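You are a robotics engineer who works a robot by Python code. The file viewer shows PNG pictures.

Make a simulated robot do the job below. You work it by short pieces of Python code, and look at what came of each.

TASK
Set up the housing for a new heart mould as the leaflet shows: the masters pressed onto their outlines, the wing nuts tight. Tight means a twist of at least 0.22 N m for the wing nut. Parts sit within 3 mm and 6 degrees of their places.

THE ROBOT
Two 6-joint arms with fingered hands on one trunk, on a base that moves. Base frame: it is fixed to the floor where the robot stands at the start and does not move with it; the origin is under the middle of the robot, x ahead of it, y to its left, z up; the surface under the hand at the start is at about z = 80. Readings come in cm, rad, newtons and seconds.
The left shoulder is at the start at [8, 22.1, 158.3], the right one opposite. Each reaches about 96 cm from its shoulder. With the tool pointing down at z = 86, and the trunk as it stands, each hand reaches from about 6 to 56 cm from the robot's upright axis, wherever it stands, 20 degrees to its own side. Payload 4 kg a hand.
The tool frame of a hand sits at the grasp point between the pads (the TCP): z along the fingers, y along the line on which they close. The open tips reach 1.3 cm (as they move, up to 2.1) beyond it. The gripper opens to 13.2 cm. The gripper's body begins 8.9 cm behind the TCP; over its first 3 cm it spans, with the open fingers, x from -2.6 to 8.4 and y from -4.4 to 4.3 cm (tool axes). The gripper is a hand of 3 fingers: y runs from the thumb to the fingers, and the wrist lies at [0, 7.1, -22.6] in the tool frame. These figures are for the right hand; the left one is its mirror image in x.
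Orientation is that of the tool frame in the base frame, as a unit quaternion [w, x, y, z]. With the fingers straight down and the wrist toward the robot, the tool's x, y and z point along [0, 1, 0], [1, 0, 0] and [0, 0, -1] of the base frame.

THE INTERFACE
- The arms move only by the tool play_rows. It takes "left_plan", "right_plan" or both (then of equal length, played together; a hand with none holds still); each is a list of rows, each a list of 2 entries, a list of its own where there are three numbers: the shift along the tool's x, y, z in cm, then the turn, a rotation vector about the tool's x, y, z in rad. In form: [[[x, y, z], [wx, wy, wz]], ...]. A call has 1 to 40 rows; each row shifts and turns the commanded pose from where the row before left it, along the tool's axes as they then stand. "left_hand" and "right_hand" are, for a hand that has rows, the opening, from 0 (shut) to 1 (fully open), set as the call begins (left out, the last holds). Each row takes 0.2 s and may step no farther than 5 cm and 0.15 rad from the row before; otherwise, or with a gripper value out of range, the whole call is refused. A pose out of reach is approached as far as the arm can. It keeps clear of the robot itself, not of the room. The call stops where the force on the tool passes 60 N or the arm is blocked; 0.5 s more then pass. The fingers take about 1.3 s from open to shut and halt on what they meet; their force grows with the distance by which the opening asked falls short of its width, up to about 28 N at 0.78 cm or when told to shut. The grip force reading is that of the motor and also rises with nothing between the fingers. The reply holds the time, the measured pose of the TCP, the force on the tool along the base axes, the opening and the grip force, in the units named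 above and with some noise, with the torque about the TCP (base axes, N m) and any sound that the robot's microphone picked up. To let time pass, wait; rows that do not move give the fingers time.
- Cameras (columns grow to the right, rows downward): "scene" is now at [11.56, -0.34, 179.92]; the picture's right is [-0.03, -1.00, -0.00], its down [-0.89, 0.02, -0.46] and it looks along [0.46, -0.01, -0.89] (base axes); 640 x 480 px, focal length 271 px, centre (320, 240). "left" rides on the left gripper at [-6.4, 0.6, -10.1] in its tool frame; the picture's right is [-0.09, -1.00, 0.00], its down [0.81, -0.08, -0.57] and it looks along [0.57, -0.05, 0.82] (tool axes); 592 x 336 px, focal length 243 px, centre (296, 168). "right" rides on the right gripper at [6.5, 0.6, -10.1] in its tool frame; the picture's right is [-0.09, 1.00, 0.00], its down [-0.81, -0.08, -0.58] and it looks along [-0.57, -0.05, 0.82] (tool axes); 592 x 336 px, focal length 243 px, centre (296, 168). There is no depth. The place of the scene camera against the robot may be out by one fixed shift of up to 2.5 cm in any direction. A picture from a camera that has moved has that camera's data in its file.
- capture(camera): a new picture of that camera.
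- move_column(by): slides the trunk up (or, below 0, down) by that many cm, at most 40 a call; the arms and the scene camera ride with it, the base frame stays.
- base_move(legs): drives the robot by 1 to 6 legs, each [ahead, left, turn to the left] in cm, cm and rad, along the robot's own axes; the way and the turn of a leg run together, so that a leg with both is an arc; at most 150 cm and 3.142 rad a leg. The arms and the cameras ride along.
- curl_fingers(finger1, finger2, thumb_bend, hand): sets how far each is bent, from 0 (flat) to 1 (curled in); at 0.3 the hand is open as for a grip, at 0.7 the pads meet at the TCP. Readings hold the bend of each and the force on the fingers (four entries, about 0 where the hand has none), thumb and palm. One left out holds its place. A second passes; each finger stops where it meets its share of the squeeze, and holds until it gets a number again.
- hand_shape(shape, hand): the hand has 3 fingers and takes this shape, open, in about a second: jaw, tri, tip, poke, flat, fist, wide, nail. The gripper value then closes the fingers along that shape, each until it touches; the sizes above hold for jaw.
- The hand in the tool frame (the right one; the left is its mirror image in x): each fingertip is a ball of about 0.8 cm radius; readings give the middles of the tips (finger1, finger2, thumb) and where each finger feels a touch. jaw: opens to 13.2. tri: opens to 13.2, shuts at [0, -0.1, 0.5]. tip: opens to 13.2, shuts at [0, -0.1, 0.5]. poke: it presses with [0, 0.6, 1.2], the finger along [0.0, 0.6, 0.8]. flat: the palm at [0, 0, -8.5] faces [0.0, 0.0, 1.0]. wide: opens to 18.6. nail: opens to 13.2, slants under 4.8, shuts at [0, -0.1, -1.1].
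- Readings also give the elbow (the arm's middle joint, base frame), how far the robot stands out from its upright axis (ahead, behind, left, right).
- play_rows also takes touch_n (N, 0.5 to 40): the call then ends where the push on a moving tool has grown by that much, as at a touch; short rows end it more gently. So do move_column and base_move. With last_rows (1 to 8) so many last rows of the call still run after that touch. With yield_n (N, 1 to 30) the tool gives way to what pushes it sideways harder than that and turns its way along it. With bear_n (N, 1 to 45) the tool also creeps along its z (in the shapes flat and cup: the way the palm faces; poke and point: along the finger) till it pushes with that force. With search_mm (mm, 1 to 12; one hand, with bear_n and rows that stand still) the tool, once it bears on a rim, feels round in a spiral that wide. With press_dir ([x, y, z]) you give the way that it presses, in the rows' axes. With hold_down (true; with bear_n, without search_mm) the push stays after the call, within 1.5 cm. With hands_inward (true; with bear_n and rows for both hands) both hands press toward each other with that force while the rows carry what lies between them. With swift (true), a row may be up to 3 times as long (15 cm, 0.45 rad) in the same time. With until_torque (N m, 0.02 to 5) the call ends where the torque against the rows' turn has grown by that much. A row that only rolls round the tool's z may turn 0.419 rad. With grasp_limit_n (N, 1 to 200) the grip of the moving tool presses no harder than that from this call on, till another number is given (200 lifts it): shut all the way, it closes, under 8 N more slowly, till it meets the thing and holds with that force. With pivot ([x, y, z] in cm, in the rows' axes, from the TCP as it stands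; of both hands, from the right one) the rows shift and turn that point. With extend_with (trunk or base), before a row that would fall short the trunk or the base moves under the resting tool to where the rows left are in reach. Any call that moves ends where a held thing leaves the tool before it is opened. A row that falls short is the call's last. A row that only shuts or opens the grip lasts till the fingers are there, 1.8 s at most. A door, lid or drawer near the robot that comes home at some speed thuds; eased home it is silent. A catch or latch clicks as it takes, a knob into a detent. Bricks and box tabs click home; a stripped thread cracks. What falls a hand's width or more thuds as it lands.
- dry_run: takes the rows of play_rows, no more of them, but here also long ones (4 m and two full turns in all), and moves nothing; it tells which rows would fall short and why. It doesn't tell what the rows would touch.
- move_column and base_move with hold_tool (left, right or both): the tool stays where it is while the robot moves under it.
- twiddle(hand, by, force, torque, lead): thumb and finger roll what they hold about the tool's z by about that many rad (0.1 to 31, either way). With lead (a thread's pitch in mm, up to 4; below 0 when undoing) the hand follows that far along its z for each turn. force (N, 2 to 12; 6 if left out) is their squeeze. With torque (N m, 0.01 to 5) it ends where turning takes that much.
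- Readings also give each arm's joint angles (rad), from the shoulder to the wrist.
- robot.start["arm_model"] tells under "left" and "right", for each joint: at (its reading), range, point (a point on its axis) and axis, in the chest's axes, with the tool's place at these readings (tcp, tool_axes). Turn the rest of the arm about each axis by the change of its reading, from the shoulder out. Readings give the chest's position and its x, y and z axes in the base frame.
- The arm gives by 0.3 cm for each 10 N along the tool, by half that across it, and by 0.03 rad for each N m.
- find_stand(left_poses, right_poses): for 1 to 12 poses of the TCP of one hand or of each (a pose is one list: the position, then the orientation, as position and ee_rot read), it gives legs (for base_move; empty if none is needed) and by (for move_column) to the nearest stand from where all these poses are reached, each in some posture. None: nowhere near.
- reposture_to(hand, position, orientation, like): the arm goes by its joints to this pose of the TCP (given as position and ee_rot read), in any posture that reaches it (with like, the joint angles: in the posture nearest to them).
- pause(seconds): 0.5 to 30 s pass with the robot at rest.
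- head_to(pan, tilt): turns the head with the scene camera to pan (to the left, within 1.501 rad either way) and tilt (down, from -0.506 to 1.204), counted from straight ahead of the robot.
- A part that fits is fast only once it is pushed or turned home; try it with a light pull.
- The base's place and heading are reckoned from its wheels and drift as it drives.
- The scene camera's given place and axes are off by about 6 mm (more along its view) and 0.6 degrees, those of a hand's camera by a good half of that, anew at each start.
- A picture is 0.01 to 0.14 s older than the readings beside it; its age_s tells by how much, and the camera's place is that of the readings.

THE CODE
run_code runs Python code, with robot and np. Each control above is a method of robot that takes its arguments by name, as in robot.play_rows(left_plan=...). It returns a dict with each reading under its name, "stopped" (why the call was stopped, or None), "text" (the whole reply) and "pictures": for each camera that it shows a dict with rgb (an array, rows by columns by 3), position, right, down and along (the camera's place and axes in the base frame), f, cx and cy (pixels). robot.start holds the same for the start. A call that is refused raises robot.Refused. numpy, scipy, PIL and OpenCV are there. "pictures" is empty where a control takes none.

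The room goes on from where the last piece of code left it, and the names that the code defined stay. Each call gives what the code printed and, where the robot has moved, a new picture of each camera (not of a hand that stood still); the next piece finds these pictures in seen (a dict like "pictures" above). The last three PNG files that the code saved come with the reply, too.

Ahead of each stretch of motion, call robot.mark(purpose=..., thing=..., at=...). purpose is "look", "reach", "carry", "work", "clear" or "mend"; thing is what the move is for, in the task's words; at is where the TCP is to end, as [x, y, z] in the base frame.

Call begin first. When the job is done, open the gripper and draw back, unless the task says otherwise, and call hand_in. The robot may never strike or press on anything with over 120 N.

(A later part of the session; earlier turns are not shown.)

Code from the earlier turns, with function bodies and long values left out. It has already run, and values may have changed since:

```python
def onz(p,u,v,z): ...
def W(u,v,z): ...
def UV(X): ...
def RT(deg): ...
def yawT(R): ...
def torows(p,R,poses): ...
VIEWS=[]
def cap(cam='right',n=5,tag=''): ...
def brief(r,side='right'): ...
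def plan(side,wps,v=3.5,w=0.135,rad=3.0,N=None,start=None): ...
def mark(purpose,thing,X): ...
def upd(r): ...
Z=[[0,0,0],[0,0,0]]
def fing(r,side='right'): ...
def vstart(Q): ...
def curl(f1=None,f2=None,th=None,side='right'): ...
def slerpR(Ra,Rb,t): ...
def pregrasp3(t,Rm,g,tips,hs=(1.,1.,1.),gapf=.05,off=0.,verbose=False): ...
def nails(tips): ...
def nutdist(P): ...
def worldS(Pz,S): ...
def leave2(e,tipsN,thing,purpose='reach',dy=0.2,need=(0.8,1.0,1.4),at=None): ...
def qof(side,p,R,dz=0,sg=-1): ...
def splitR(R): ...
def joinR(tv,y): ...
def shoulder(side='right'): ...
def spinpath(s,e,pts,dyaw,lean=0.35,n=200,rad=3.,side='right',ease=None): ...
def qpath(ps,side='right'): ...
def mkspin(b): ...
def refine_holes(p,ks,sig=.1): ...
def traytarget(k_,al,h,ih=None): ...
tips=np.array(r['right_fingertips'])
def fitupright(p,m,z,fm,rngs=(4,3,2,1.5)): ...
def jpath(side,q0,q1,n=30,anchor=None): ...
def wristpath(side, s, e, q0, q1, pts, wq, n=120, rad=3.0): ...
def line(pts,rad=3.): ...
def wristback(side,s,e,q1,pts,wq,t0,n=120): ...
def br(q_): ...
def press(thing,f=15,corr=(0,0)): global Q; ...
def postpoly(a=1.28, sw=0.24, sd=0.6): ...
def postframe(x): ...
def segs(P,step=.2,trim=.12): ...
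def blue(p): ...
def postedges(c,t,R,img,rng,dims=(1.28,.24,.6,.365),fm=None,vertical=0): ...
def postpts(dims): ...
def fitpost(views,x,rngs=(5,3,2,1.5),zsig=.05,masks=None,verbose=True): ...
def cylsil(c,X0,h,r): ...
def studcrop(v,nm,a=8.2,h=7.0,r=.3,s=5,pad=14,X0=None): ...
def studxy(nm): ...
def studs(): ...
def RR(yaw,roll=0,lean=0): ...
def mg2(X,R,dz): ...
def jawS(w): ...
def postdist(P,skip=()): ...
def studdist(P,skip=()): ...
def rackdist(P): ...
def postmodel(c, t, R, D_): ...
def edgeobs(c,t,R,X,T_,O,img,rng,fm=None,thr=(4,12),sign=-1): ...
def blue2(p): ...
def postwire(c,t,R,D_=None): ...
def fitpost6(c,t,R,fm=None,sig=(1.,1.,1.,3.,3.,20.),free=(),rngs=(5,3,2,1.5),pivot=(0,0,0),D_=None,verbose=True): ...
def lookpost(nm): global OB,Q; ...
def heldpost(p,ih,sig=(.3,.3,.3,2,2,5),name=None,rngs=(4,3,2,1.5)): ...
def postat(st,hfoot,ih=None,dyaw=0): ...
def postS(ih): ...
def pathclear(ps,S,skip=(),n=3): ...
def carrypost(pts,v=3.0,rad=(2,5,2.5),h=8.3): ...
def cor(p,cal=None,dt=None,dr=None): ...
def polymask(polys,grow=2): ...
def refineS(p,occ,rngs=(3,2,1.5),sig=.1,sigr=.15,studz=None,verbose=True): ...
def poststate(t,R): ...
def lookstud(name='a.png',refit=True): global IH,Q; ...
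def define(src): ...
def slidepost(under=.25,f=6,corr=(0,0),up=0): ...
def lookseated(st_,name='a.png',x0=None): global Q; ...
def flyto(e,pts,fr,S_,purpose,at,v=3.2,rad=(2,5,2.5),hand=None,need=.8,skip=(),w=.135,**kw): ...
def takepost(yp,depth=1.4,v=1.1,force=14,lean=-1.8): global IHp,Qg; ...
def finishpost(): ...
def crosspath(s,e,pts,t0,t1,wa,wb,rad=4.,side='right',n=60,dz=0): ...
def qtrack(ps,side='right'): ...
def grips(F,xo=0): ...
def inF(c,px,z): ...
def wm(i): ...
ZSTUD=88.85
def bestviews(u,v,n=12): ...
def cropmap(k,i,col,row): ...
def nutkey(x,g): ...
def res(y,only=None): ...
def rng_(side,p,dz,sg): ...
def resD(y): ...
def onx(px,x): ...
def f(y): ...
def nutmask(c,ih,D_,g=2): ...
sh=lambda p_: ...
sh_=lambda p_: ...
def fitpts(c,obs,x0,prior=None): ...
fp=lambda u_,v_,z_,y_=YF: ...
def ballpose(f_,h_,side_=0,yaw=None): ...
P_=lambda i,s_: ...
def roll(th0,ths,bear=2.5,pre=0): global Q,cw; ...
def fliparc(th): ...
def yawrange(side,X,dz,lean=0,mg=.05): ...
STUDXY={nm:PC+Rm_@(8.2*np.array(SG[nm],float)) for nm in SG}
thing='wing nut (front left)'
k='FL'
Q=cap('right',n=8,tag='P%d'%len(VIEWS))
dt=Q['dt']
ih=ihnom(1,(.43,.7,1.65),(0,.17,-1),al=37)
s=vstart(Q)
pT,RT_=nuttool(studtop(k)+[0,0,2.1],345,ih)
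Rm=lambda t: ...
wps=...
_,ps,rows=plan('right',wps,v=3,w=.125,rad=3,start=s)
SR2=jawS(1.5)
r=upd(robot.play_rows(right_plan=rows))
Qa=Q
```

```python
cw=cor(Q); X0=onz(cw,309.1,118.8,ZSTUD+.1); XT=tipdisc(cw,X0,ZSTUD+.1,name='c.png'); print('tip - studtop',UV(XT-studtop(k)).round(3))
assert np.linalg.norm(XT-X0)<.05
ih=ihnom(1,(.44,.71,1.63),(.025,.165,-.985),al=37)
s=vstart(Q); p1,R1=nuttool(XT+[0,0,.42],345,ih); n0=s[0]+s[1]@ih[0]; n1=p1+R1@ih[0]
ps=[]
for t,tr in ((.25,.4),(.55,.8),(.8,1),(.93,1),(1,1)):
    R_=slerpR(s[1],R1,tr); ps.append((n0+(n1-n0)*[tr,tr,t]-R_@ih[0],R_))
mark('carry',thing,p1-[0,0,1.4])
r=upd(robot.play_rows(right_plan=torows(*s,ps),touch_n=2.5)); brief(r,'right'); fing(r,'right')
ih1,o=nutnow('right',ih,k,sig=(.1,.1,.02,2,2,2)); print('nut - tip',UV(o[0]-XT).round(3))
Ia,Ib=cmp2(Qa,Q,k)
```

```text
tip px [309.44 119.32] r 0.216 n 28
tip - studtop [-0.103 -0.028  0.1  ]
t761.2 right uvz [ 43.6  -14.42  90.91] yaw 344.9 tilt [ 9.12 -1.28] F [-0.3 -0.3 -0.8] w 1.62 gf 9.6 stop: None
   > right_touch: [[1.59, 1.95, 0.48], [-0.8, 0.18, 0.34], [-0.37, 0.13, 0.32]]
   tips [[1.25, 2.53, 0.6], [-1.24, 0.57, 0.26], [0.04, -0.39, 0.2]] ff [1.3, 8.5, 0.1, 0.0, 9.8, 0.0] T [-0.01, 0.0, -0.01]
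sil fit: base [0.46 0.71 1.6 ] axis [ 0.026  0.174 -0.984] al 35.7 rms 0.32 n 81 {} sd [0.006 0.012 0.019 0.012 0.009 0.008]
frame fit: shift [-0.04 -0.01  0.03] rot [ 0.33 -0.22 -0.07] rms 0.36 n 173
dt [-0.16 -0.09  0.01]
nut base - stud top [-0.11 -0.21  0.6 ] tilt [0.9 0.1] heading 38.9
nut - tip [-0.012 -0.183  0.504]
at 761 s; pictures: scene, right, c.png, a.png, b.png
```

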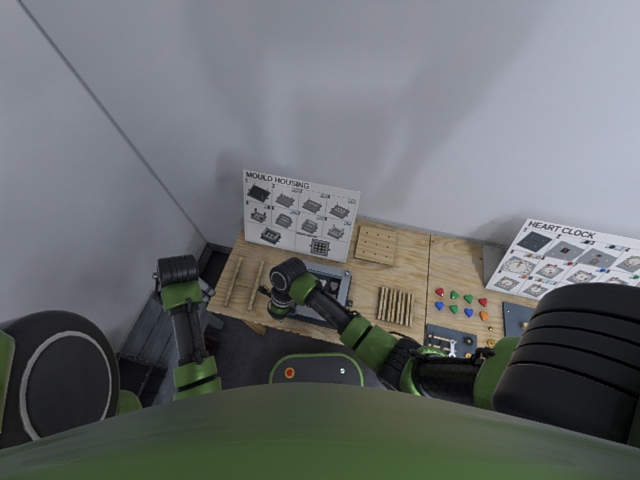

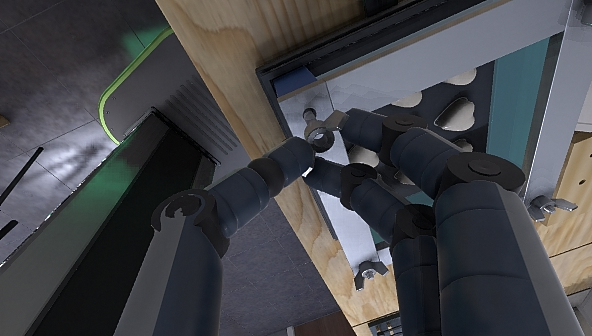

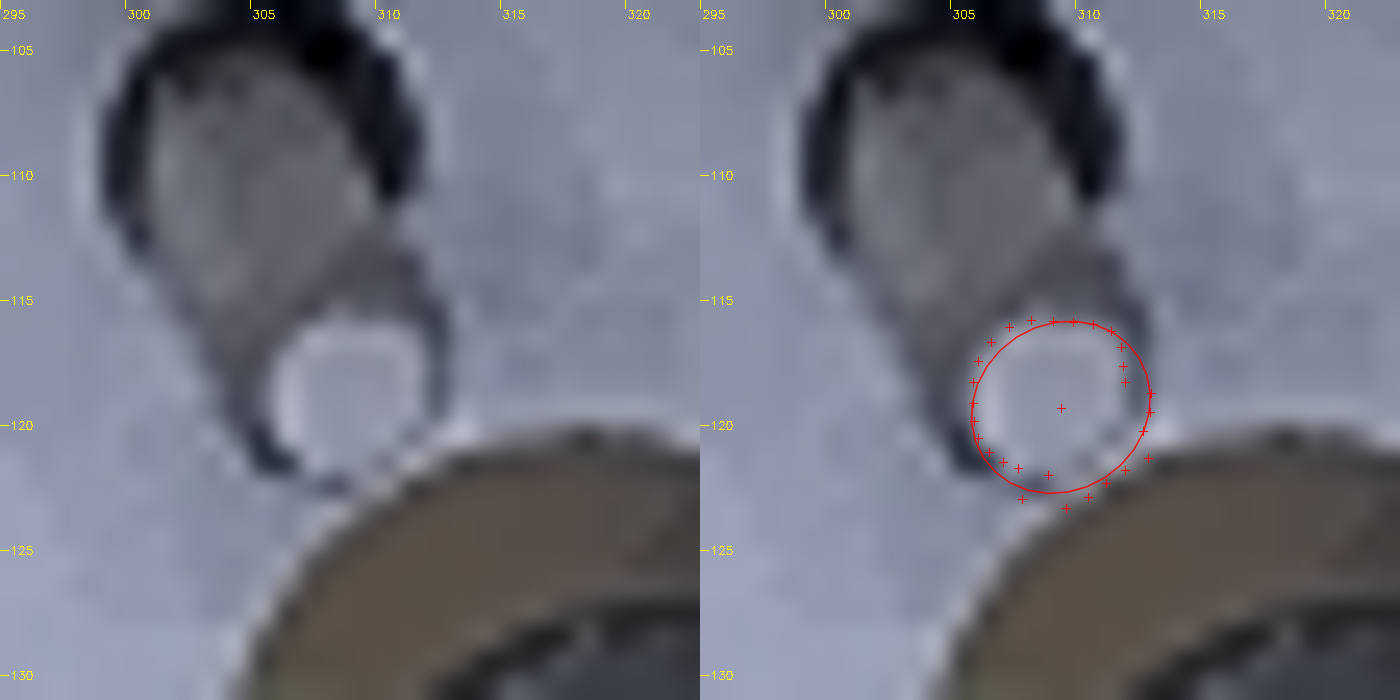

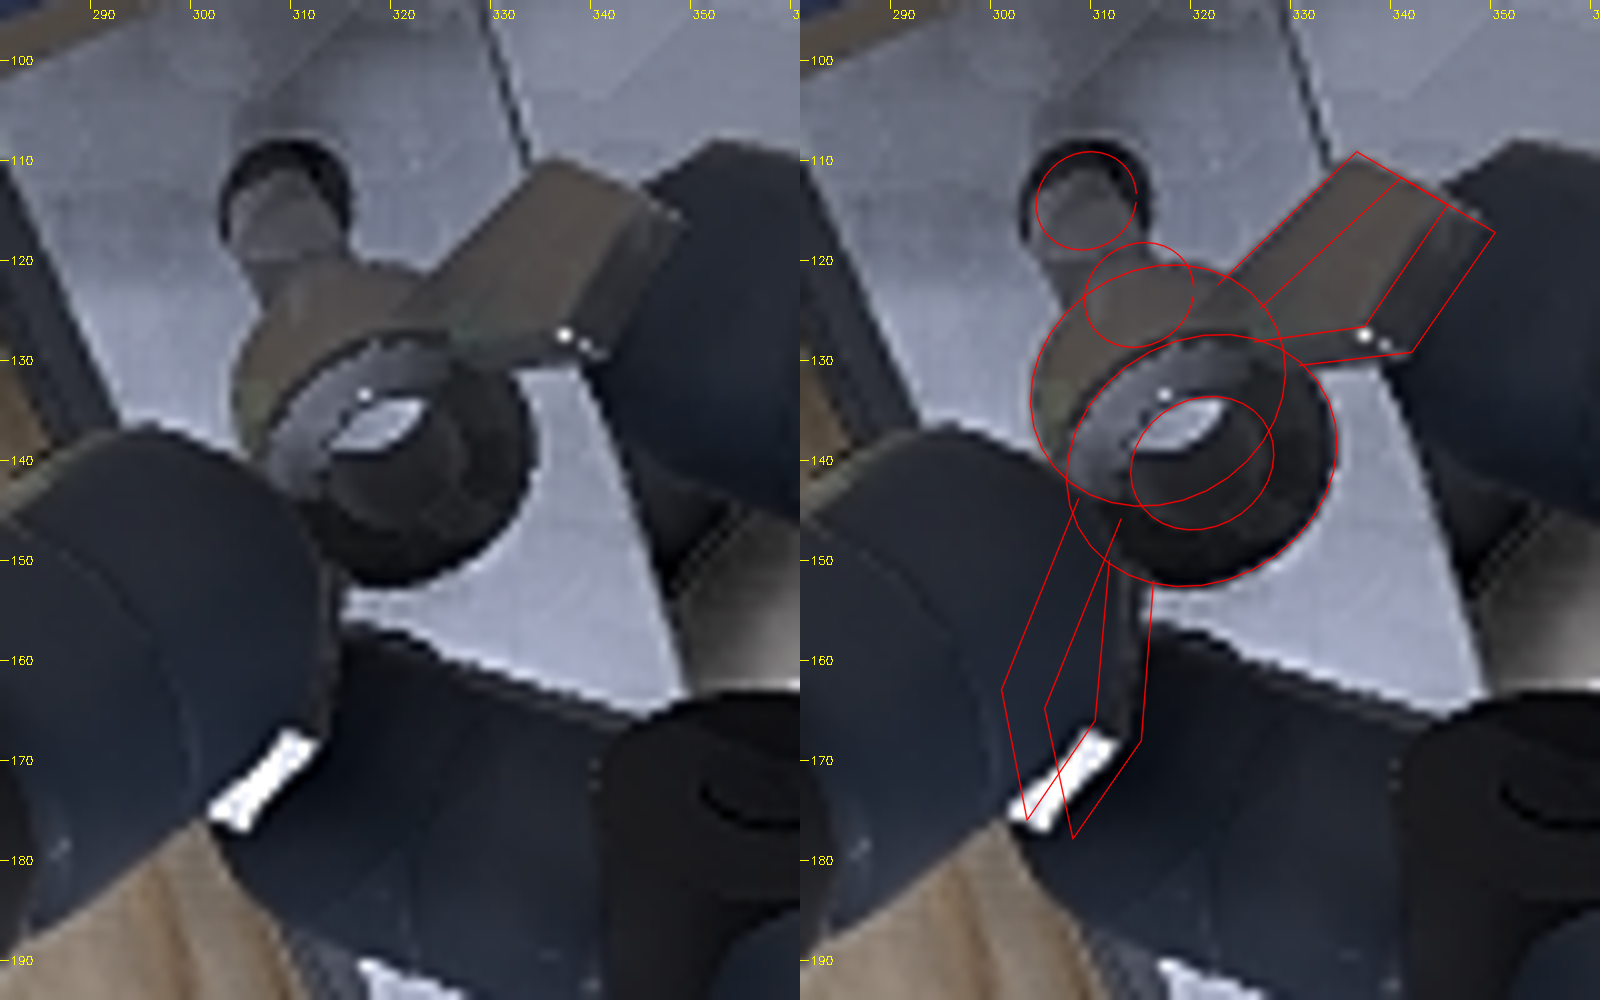

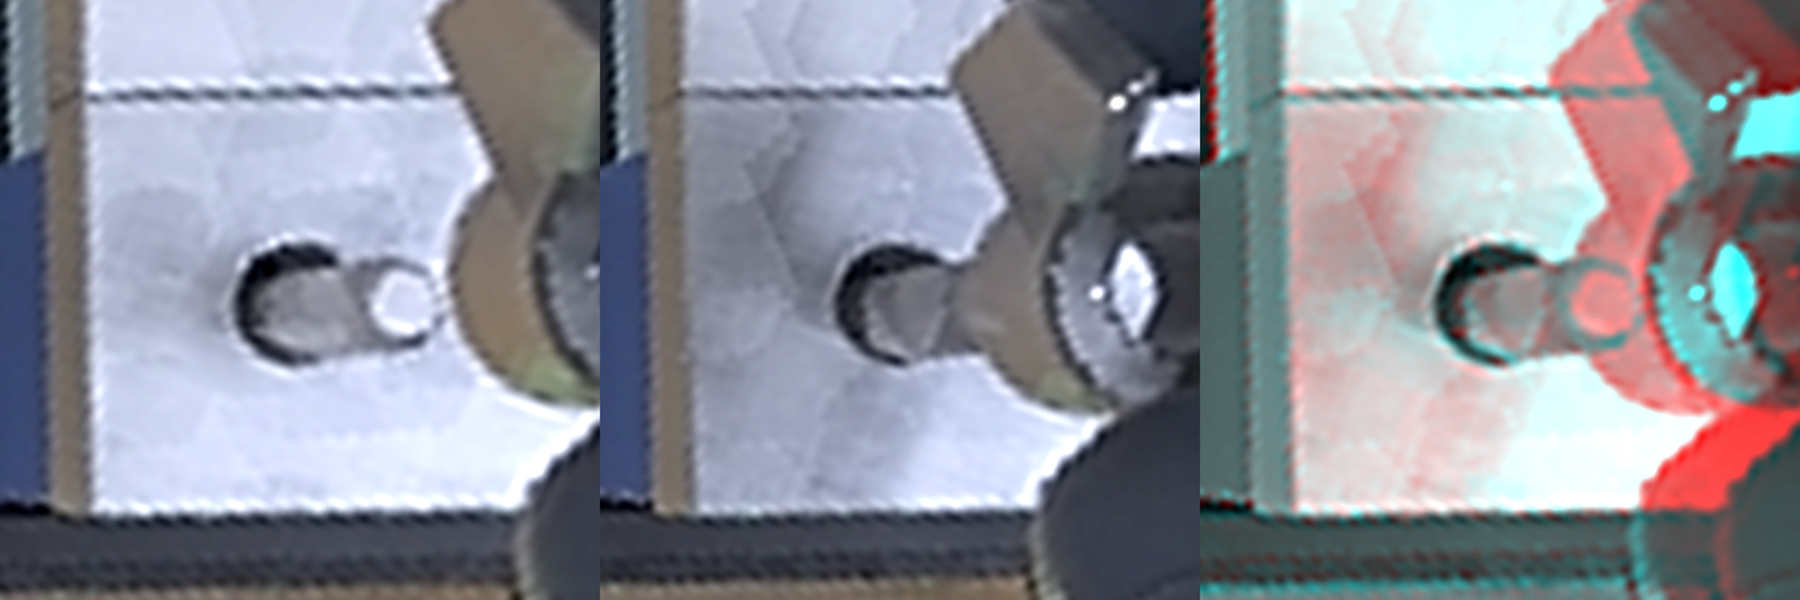

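```python
XT=onz(cor(Qa),308.95,118.85,ZSTUD+.1); print('tip - studtop',UV(XT-studtop(k)).round(3),'nut - tip',UV(o[0]-XT).round(3))
s=vstart(Q); mv=(XT+[0,0,.22]-o[0])*[.9,.9,1]
r=upd(robot.play_rows(right_plan=torows(*s,[(s[0]+mv*[.6,.6,.4],s[1]),(s[0]+mv*[.95,.95,.8],s[1]),(s[0]+mv,s[1])]),touch_n=2)); brief(r,'right'); fing(r,'right')
ih1,o=nutnow('right',ih,k,sig=(.1,.1,.02,2,2,2)); print('nut - tip',UV(o[0]-XT).round(3))
Ia,Ib=cmp2(Qa,Q,k)
```

```text
tip - studtop [-0.121  0.012  0.1  ] nut - tip [ 0.006 -0.223  0.504]
t762.2 right uvz [ 43.57 -14.14  90.51] yaw 344.9 tilt [ 8.99 -1.24] F [ 0.1 -0.3 -0.1] w 1.62 gf 9.6 stop: None
   > right_touch: [[1.67, 2.0, 0.45], [-0.77, 0.19, 0.31], [-0.42, 0.15, 0.3]]
   tips [[1.25, 2.53, 0.6], [-1.24, 0.57, 0.26], [0.04, -0.39, 0.2]] ff [1.3, 8.5, 0.0, 0.1, 9.9, 0.1] T [0.0, -0.02, 0.0]
sil fit: base [0.46 0.71 1.6 ] axis [ 0.026  0.172 -0.985] al 35.6 rms 0.32 n 82 {} sd [0.006 0.012 0.019 0.012 0.008 0.008]
frame fit: shift [-0.06  0.03 -0.17] rot [ 0.4  -0.22 -0.12] rms 0.35 n 171
dt [-0.11 -0.13  0.17]
nut base - stud top [-0.1   0.03  0.36] tilt [0.9 0.1] heading 38.9
nut - tip [0.025 0.021 0.261]
at 762 s; pictures: scene, a.png, b.png
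```

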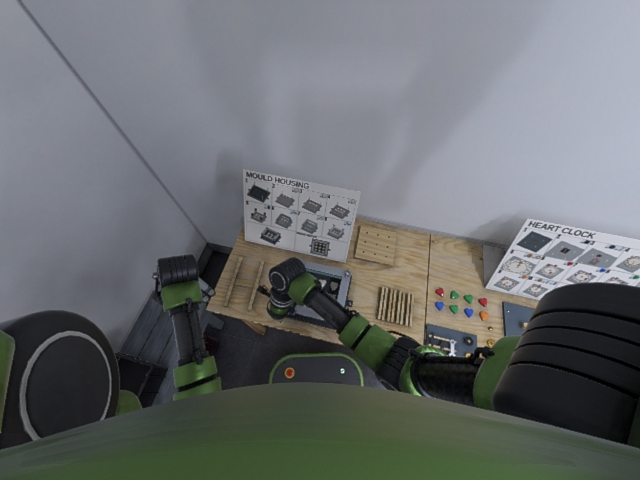

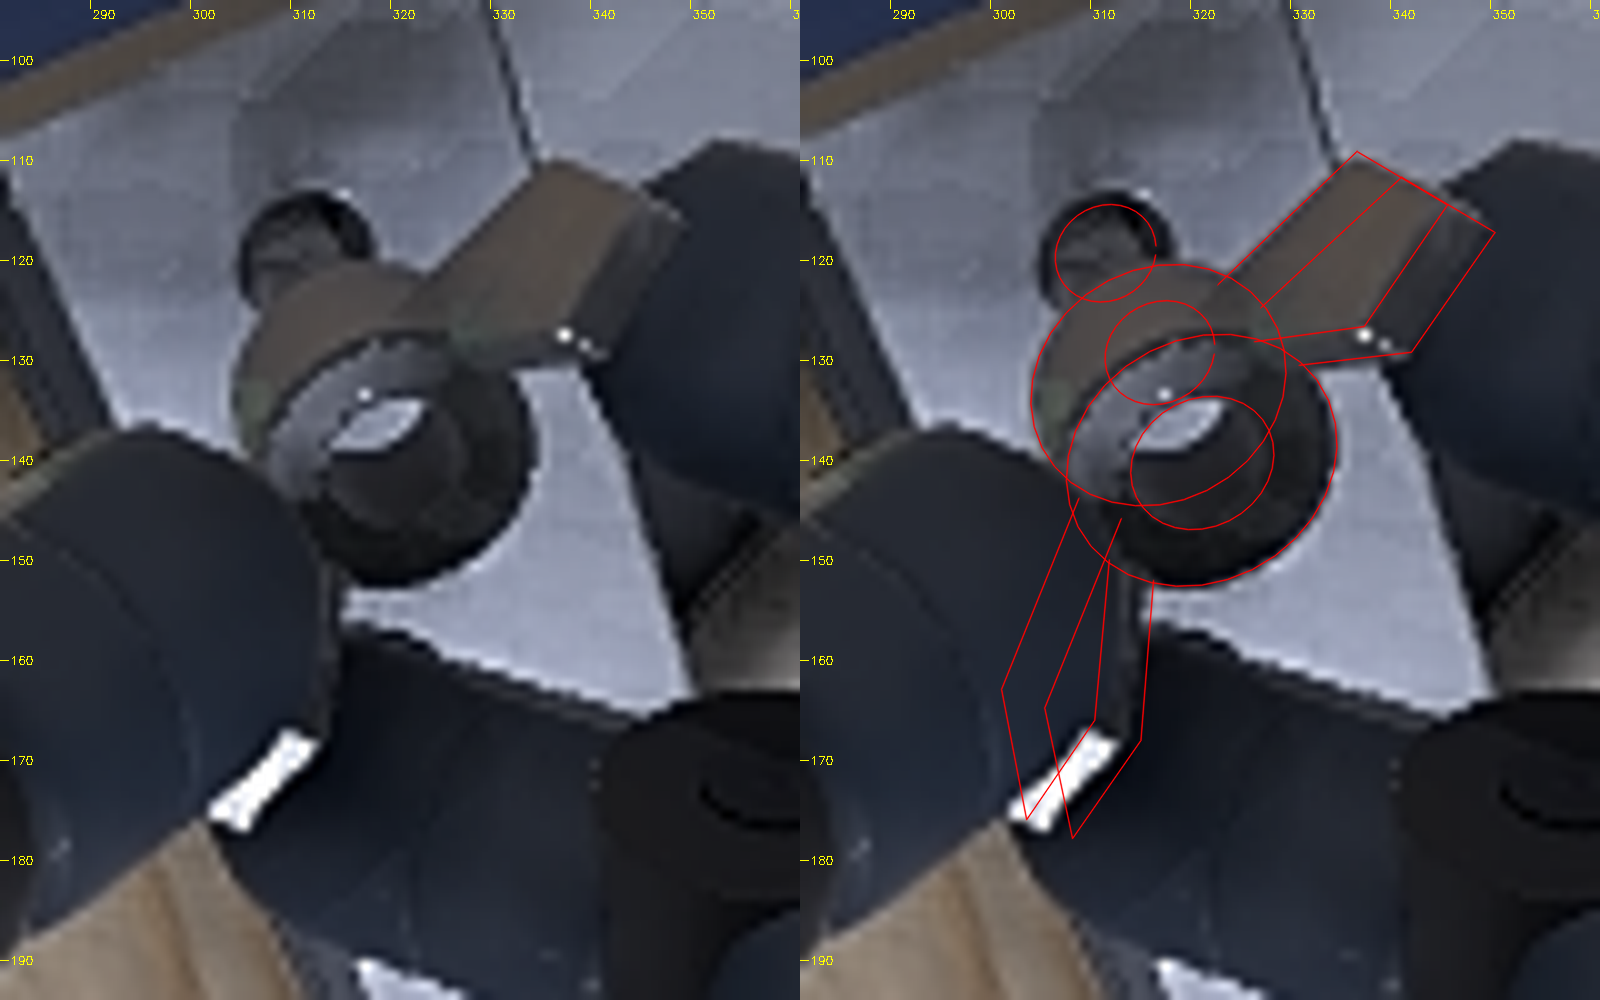

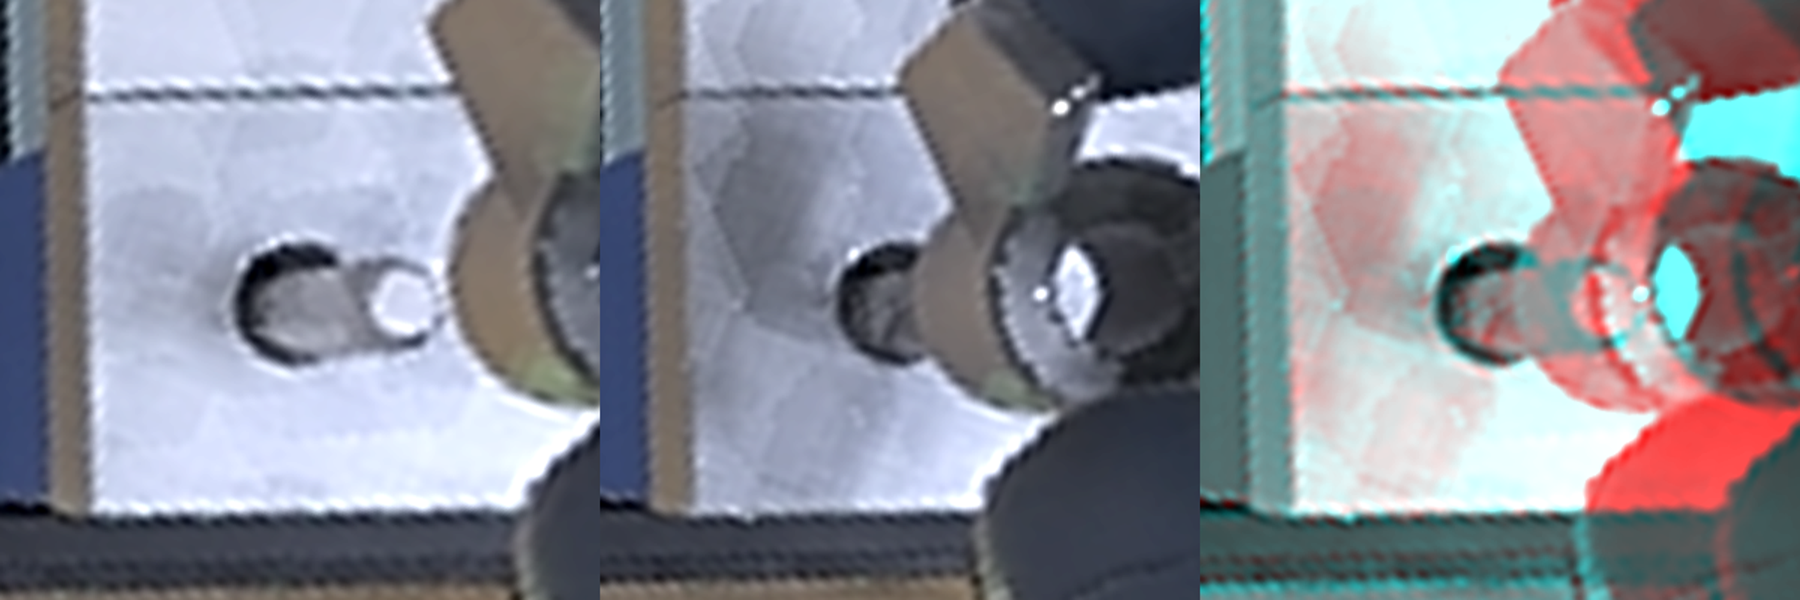

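```python
s=vstart(Q); ihS=ih1
off=[(-.01,0,-.09),(-.018,0,-.18),(-.02,0,-.27),(-.02,0,-.36),(-.02,0,-.45)]
r=upd(robot.play_rows(right_plan=torows(*s,[(s[0]+W(*x)-W(0,0,0),s[1]) for x in off])+[Z]*2,touch_n=1.8)); brief(r,'right'); fing(r,'right')
ih1,o=nutnow('right',ihS,k,sig=(.1,.1,.02,3,3,3)); print('nut - tip',UV(o[0]-XT).round(3))
```

```text
t763.7 right uvz [ 43.57 -14.18  90.11] yaw 344.8 tilt [ 9.07 -1.29] F [ 0.1 -0.2 -0.3] w 1.62 gf 9.8 stop: None
   > left_mean force: [-0.19, 0.19, -0.2]
   > right_mean force: [-0.22, 0.24, -0.76]
   > right_touch: [[1.64, 1.99, 0.51], [-0.86, 0.22, 0.29], [-0.42, 0.08, 0.36]]
   tips [[1.25, 2.53, 0.6], [-1.24, 0.57, 0.26], [0.04, -0.39, 0.2]] ff [1.3, 8.5, 0.0, 0.0, 9.7, 0.0] T [0.01, -0.01, 0.0]
sil fit: base [0.5  0.7  1.58] axis [-0.012  0.194 -0.981] al 37.5 rms 0.30 n 74 {} sd [0.006 0.013 0.019 0.014 0.01  0.014]
frame fit: shift [ 0.06 -0.01  0.07] rot [ 0.31 -0.33 -0.19] rms 0.35 n 172
dt [-0.17 -0.13  0.08]
nut base - stud top [-0.16  0.03 -0.1 ] tilt [ 1.5 -2.3] heading 37.1
nut - tip [-0.035  0.02  -0.204]
at 764 s; pictures: scene, right, a.png
```

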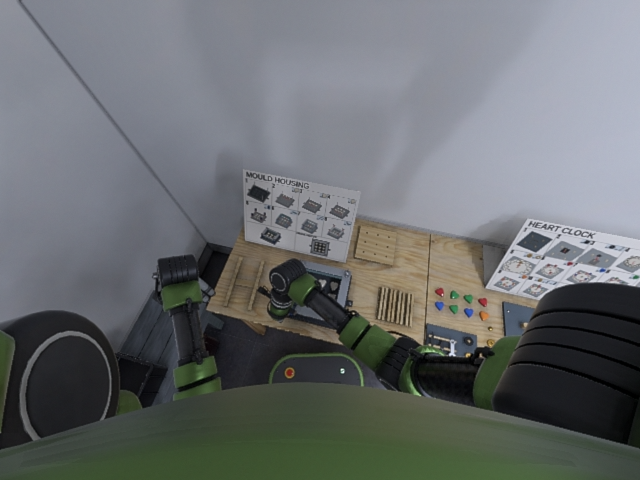

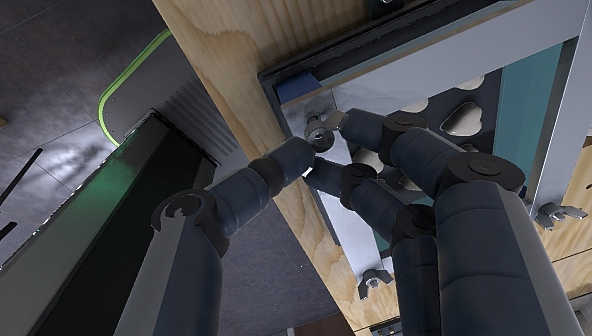

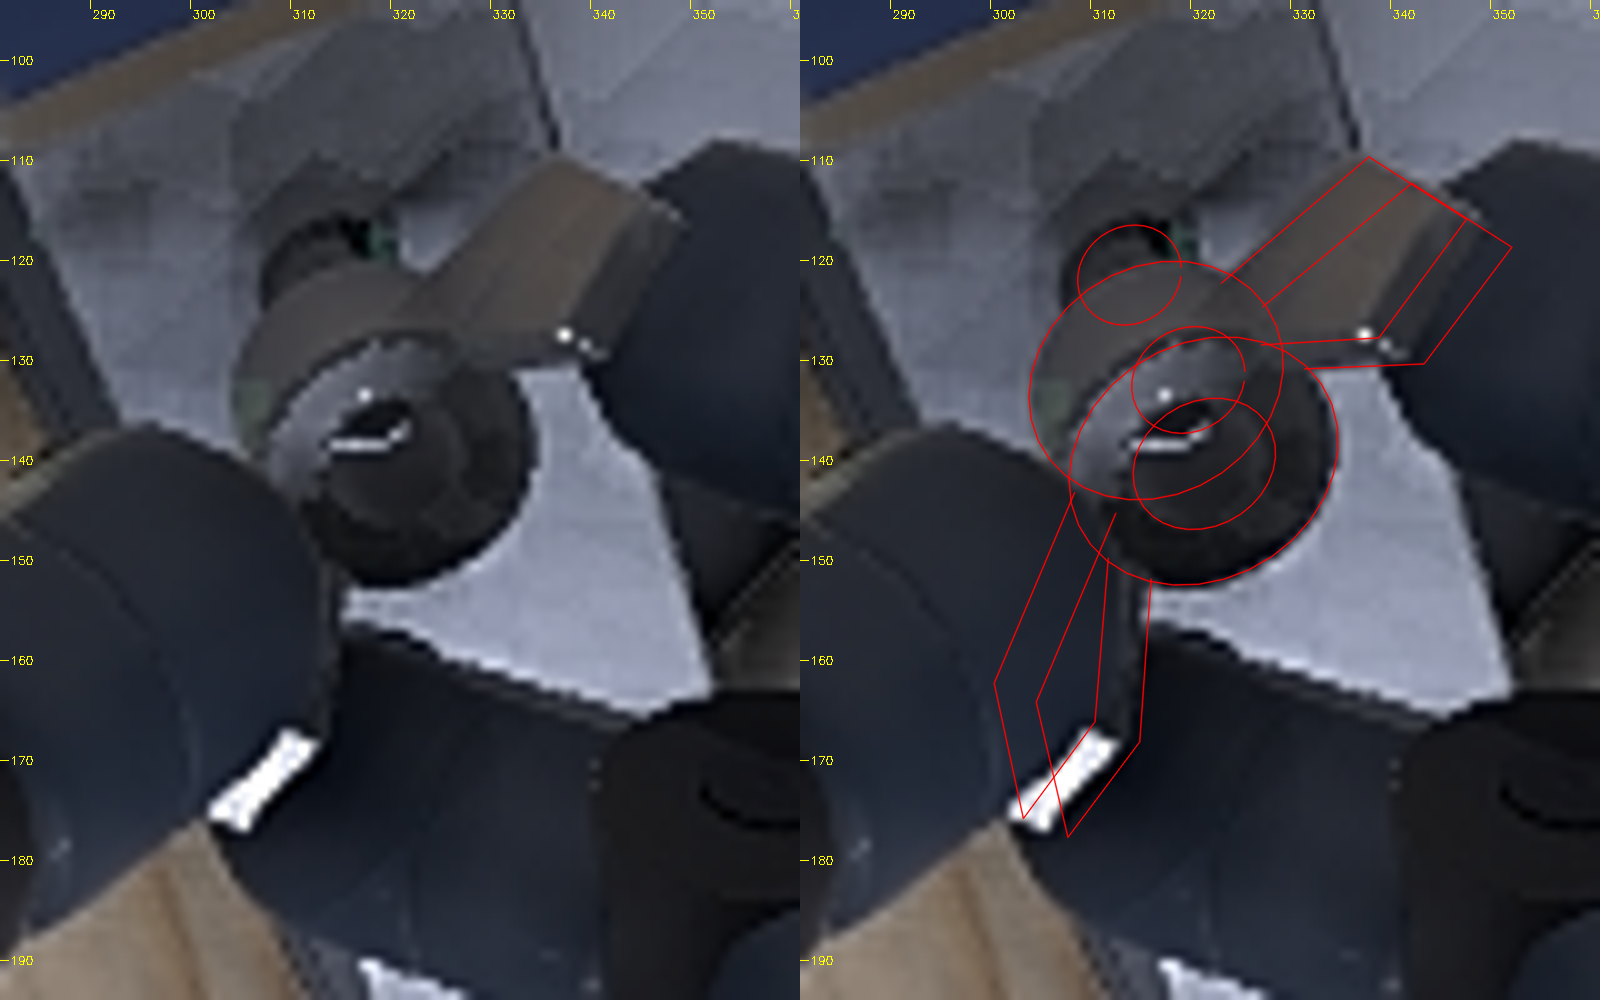

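```python
s=vstart(Q)
off=[(.01,0,-.13),(.02,0,-.26),(.025,0,-.39),(.03,0,-.52),(.03,0,-.63)]
r=upd(robot.play_rows(right_plan=torows(*s,[(s[0]+W(*x)-W(0,0,0),s[1]) for x in off])+[Z]*2,touch_n=2)); brief(r,'right'); fing(r,'right')
ih1,o=nutnow('right',ihS,k,sig=(.1,.1,.02,2,2,3)); print('nut - tip',UV(o[0]-XT).round(3))
```

```text
t765.3 right uvz [ 43.59 -14.24  89.47] yaw 344.9 tilt [ 9.19 -1.41] F [-0.1 -1.2 -0.4] w 1.61 gf 9.8 stop: None
   > left_mean force: [-0.06, 0.17, -0.29]
   > right_mean force: [0.29, -0.99, -0.29]
   > right_touch: [[1.58, 2.07, 0.53], [-0.8, 0.21, 0.37], [-0.38, 0.13, 0.38]]
   tips [[1.25, 2.53, 0.6], [-1.24, 0.57, 0.26], [0.04, -0.39, 0.2]] ff [1.5, 8.8, 0.0, 0.0, 9.6, 0.0] T [0.0, 0.02, -0.02]
sil fit: base [0.47 0.71 1.59] axis [ 0.     0.153 -0.988] al 34.8 rms 0.30 n 73 {} sd [0.008 0.013 0.019 0.016 0.011 0.011]
frame fit: shift [-0.06 -0.11  0.05] rot [ 0.31 -0.37 -0.09] rms 0.36 n 166
dt [-0.12 -0.02  0.02]
nut base - stud top [-0.08  0.05 -0.8 ] tilt [-0.7 -0.9] heading 39.9
nut - tip [ 0.045  0.037 -0.898]
at 765 s; pictures: scene, right, a.png
```

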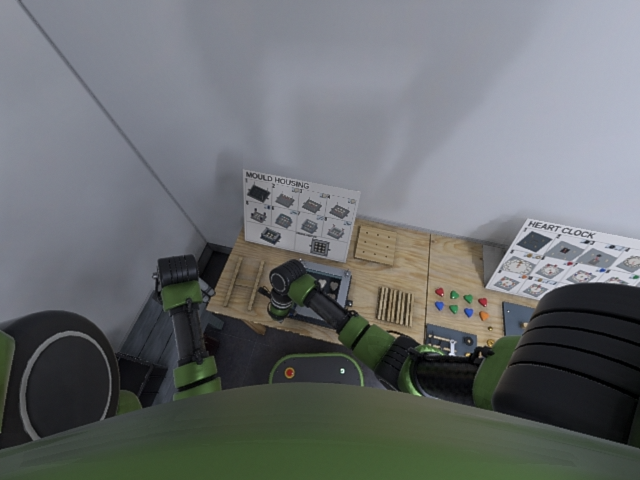

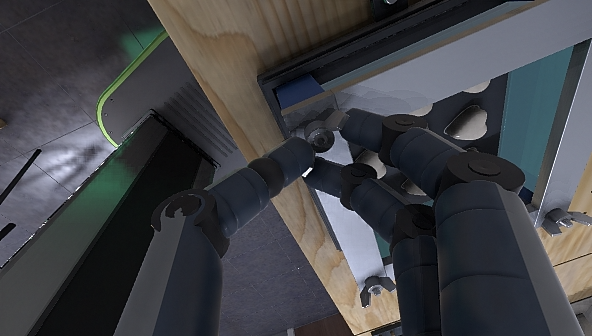

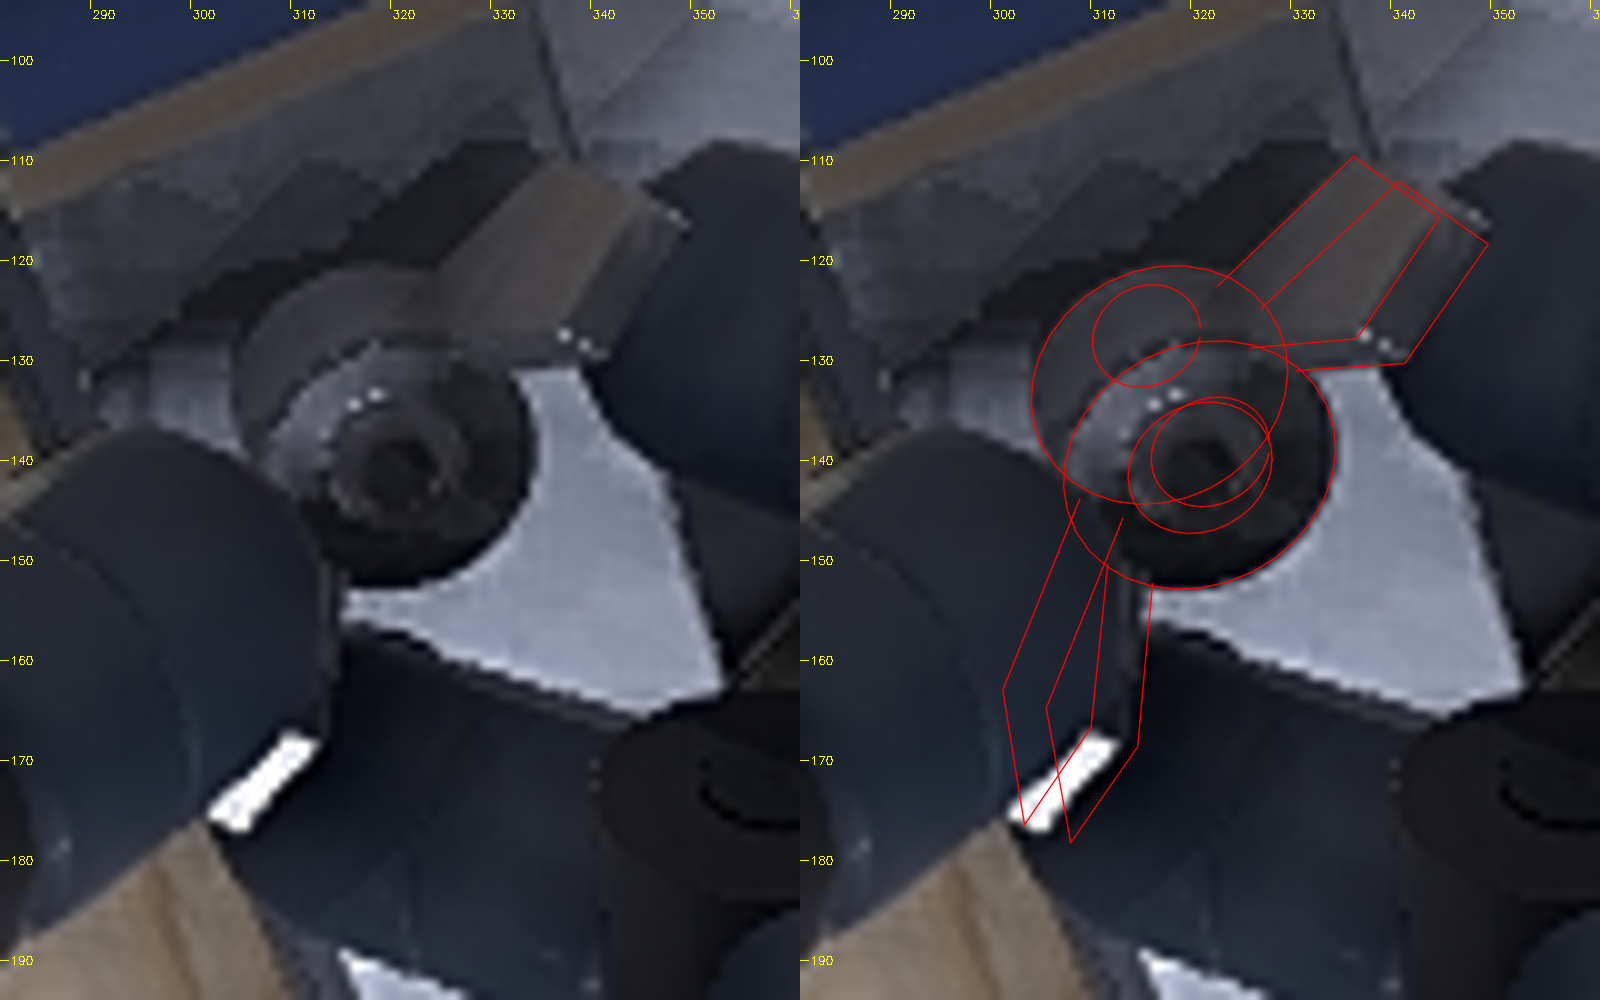

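```python
s=vstart(Q); H0=38.5
Xc=o[0]+o[1][:,2]*.45+W(0,-.04,0)-W(0,0,0)
ps=turnposes(s,Xc,-42,0,7,dxy=W(0,-.04,0)-W(0,0,0)); rows=torows(*s,ps)
assert 'every row is in reach' in robot.dry_run(right_plan=rows)['text']
pd=[float(x) for x in s[1].T@np.array([0,0,-1.])]
mark('work',thing,ps[-1][0])
r=upd(robot.play_rows(right_plan=[Z]*3+rows+[Z]*2,bear_n=2.5,press_dir=pd)); brief(r,'right'); fing(r,'right')
ih1,o=nutnow('right',ih1,k,sig=(.15,.15,.08,4,4,5)); print(UV(o[0]-studtop(k)).round(3))
```

```text
t767.9 right uvz [ 43.78 -13.55  89.21] yaw 303.0 tilt [ 5.91 -7.06] F [-0.  -4.4  2.7] w 1.7 gf 5.6 stop: None
   > left_mean force: [0.34, -0.11, -0.01]
   > right_mean force: [1.65, -3.86, 2.51]
   > right_touch: [[1.55, 1.9, 0.51], [-0.82, 0.12, 0.24], [-0.4, 0.06, 0.25]]
   tips [[1.19, 2.38, 0.55], [-1.2, 0.64, 0.25], [0.06, -0.6, 0.24]] ff [1.1, 6.2, 0.0, 0.0, 3.6, 0.1] T [-0.03, 0.02, 0.01]
sil fit: base [0.58 0.59 1.33] axis [-0.031  0.19  -0.981] al 35.1 rms 0.28 n 71 {} sd [0.012 0.021 0.039 0.014 0.011 0.015]
frame fit: shift [0.   0.12 0.08] rot [-0.02 -0.11 -0.21] rms 0.44 n 50
dt [-0.12 -0.14 -0.06]
nut base - stud top [-0.    0.04 -0.91] tilt [-1.4 -3. ] heading -2.3
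[-0.002  0.045 -0.915]
at 768 s; pictures: scene, right, a.png
```

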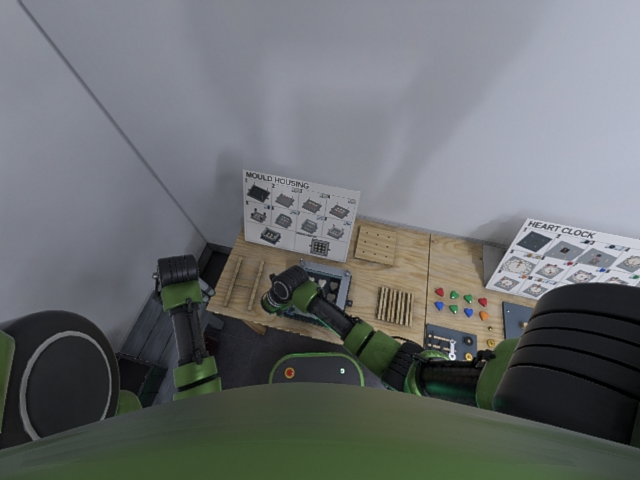

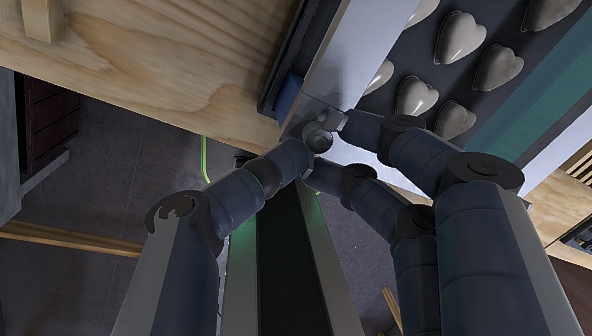

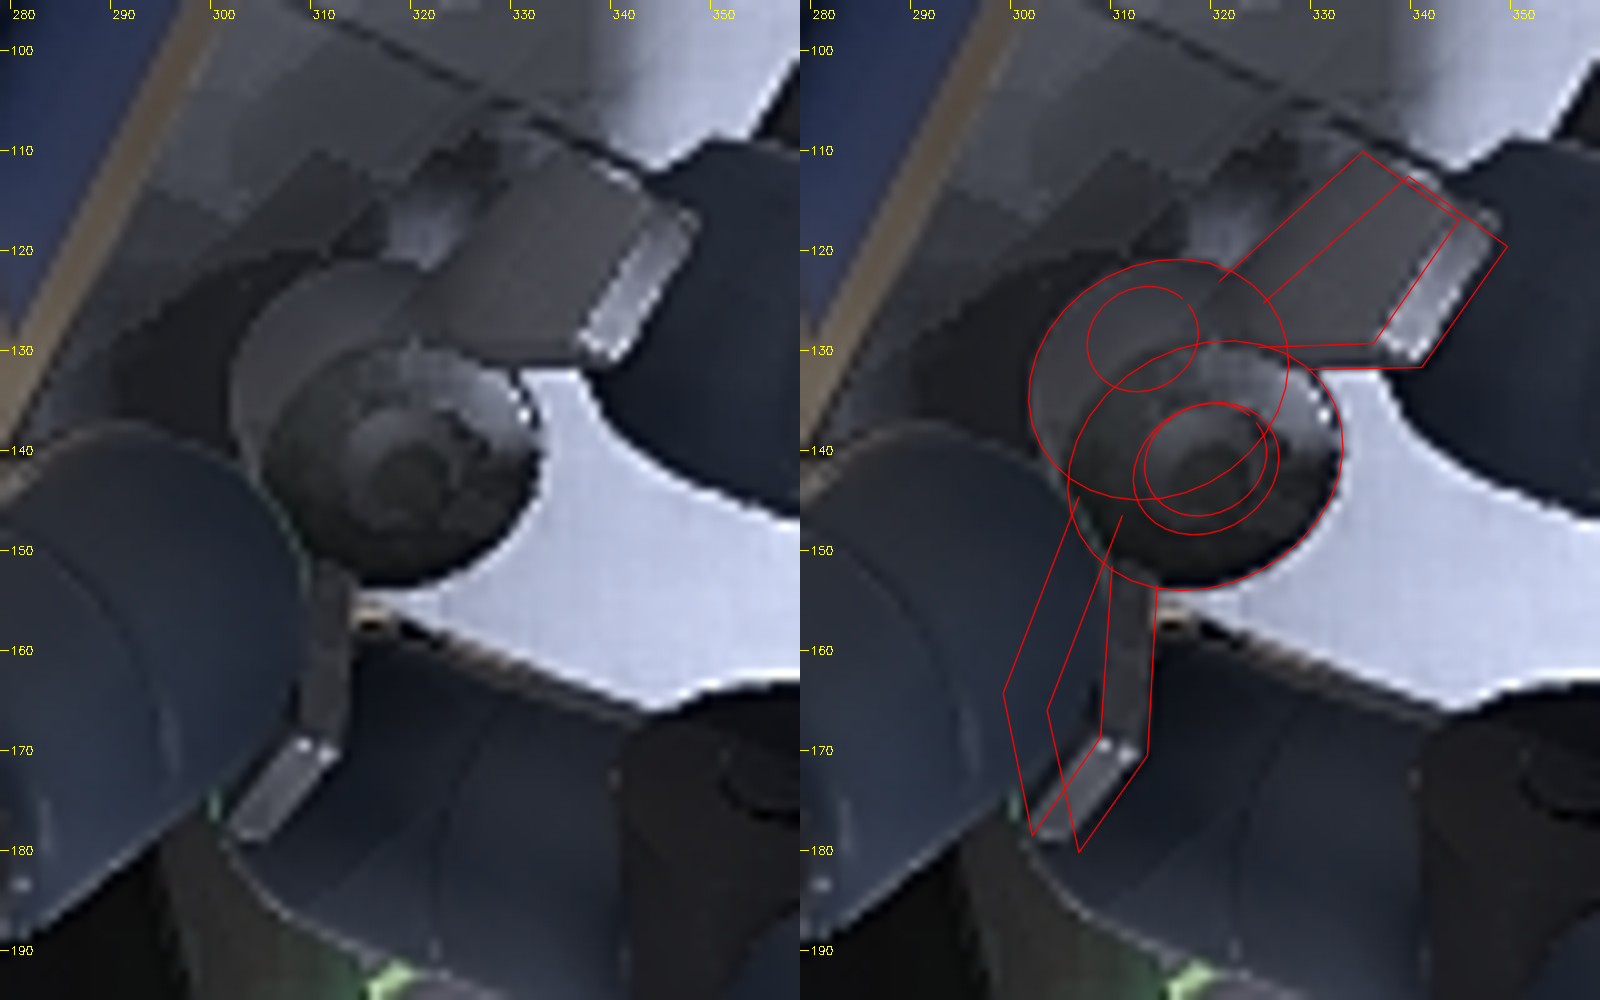

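```python
STUDXY['FL']=STUDXY['FL']+[-.08,.02]
s=vstart(Q); y0=yawT(s[1])%360
mark('work',thing,np.r_[s[0][:2],89.7])
r=curl(f1=.48,f2=.48,side='right')
dt=W(-.13,-.1,0)-W(0,0,0); Q=cap('right',n=6,tag='T%d'%len(VIEWS)); Q['dt']=dt; s=vstart(Q); print(UV(s[0]).round(2))
e=(np.r_[(s[0]+RT(y0)@np.array([.05,-.08,0]))[:2],89.65],RT(y0))
ps=[(s[0]+(e[0]-s[0])*t,slerpR(s[1],e[1],tr)) for t,tr in ((.5,.25),(.85,.65),(1,1))]
r=upd(robot.play_rows(right_plan=torows(*s,ps))); brief(r,'right'); fing(r,'right')
hd,ihn=nutlook('right',k,-3,zb=87.93)
```

```text
t769.3 right uvz [ 43.72 -13.35  89.11] yaw 303.0 tilt [ 6.14 -7.01] F [0.1 1.5 0.1] w 3.64 gf 0.6 stop: None
   > left_mean force: [0.02, 0.06, -0.08]
   > right_mean force: [-0.11, -0.44, 0.4]
   > right_touch: [-, -, [-0.52, 0.13, 0.34]]
   tips [[1.25, 4.4, 0.54], [-1.18, 2.98, 0.48], [0.06, -0.6, 0.24]] ff [0.1, 0.0, 0.0, 0.1, 0.7, 0.0] T [0.03, -0.01, -0.01]
   bend [0.48, 0.57, 0.74]
[ 43.59 -13.45  89.11]
t770.5 right uvz [ 43.7  -13.3   89.64] yaw 303.2 tilt [-0.05  0.1 ] F [-0.1  0.3 -0.4] w 3.6 gf 0.1 stop: None
   tips [[1.25, 4.4, 0.54], [-1.14, 4.36, 0.56], [-0.04, -0.48, 0.26]] ff [0.0, 0.0, 0.0, 0.1, 0.0, 0.0] T [0.02, -0.03, -0.01]
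frame fit: shift [ 0.08  0.04 -0.01] rot [ 0.07 -0.01  0.  ] rms 0.35 n 32
dt [-0.21 -0.14  0.01]
nut fit: shift [-0.05 -0.03  0.  ] rot [ 0.3 -0.  -0.1] rms 0.52 n 77
nut [-0.05 -0.02 -0.92] heading -3.1 in tool [0.47 1.07 1.71] wing dir 36.2 tips in nut [[2.6, -2.22, 1.18], [0.65, -3.6, 1.16], [-1.33, 0.96, 1.45]]
at 770 s; pictures: scene, right, a.png
```

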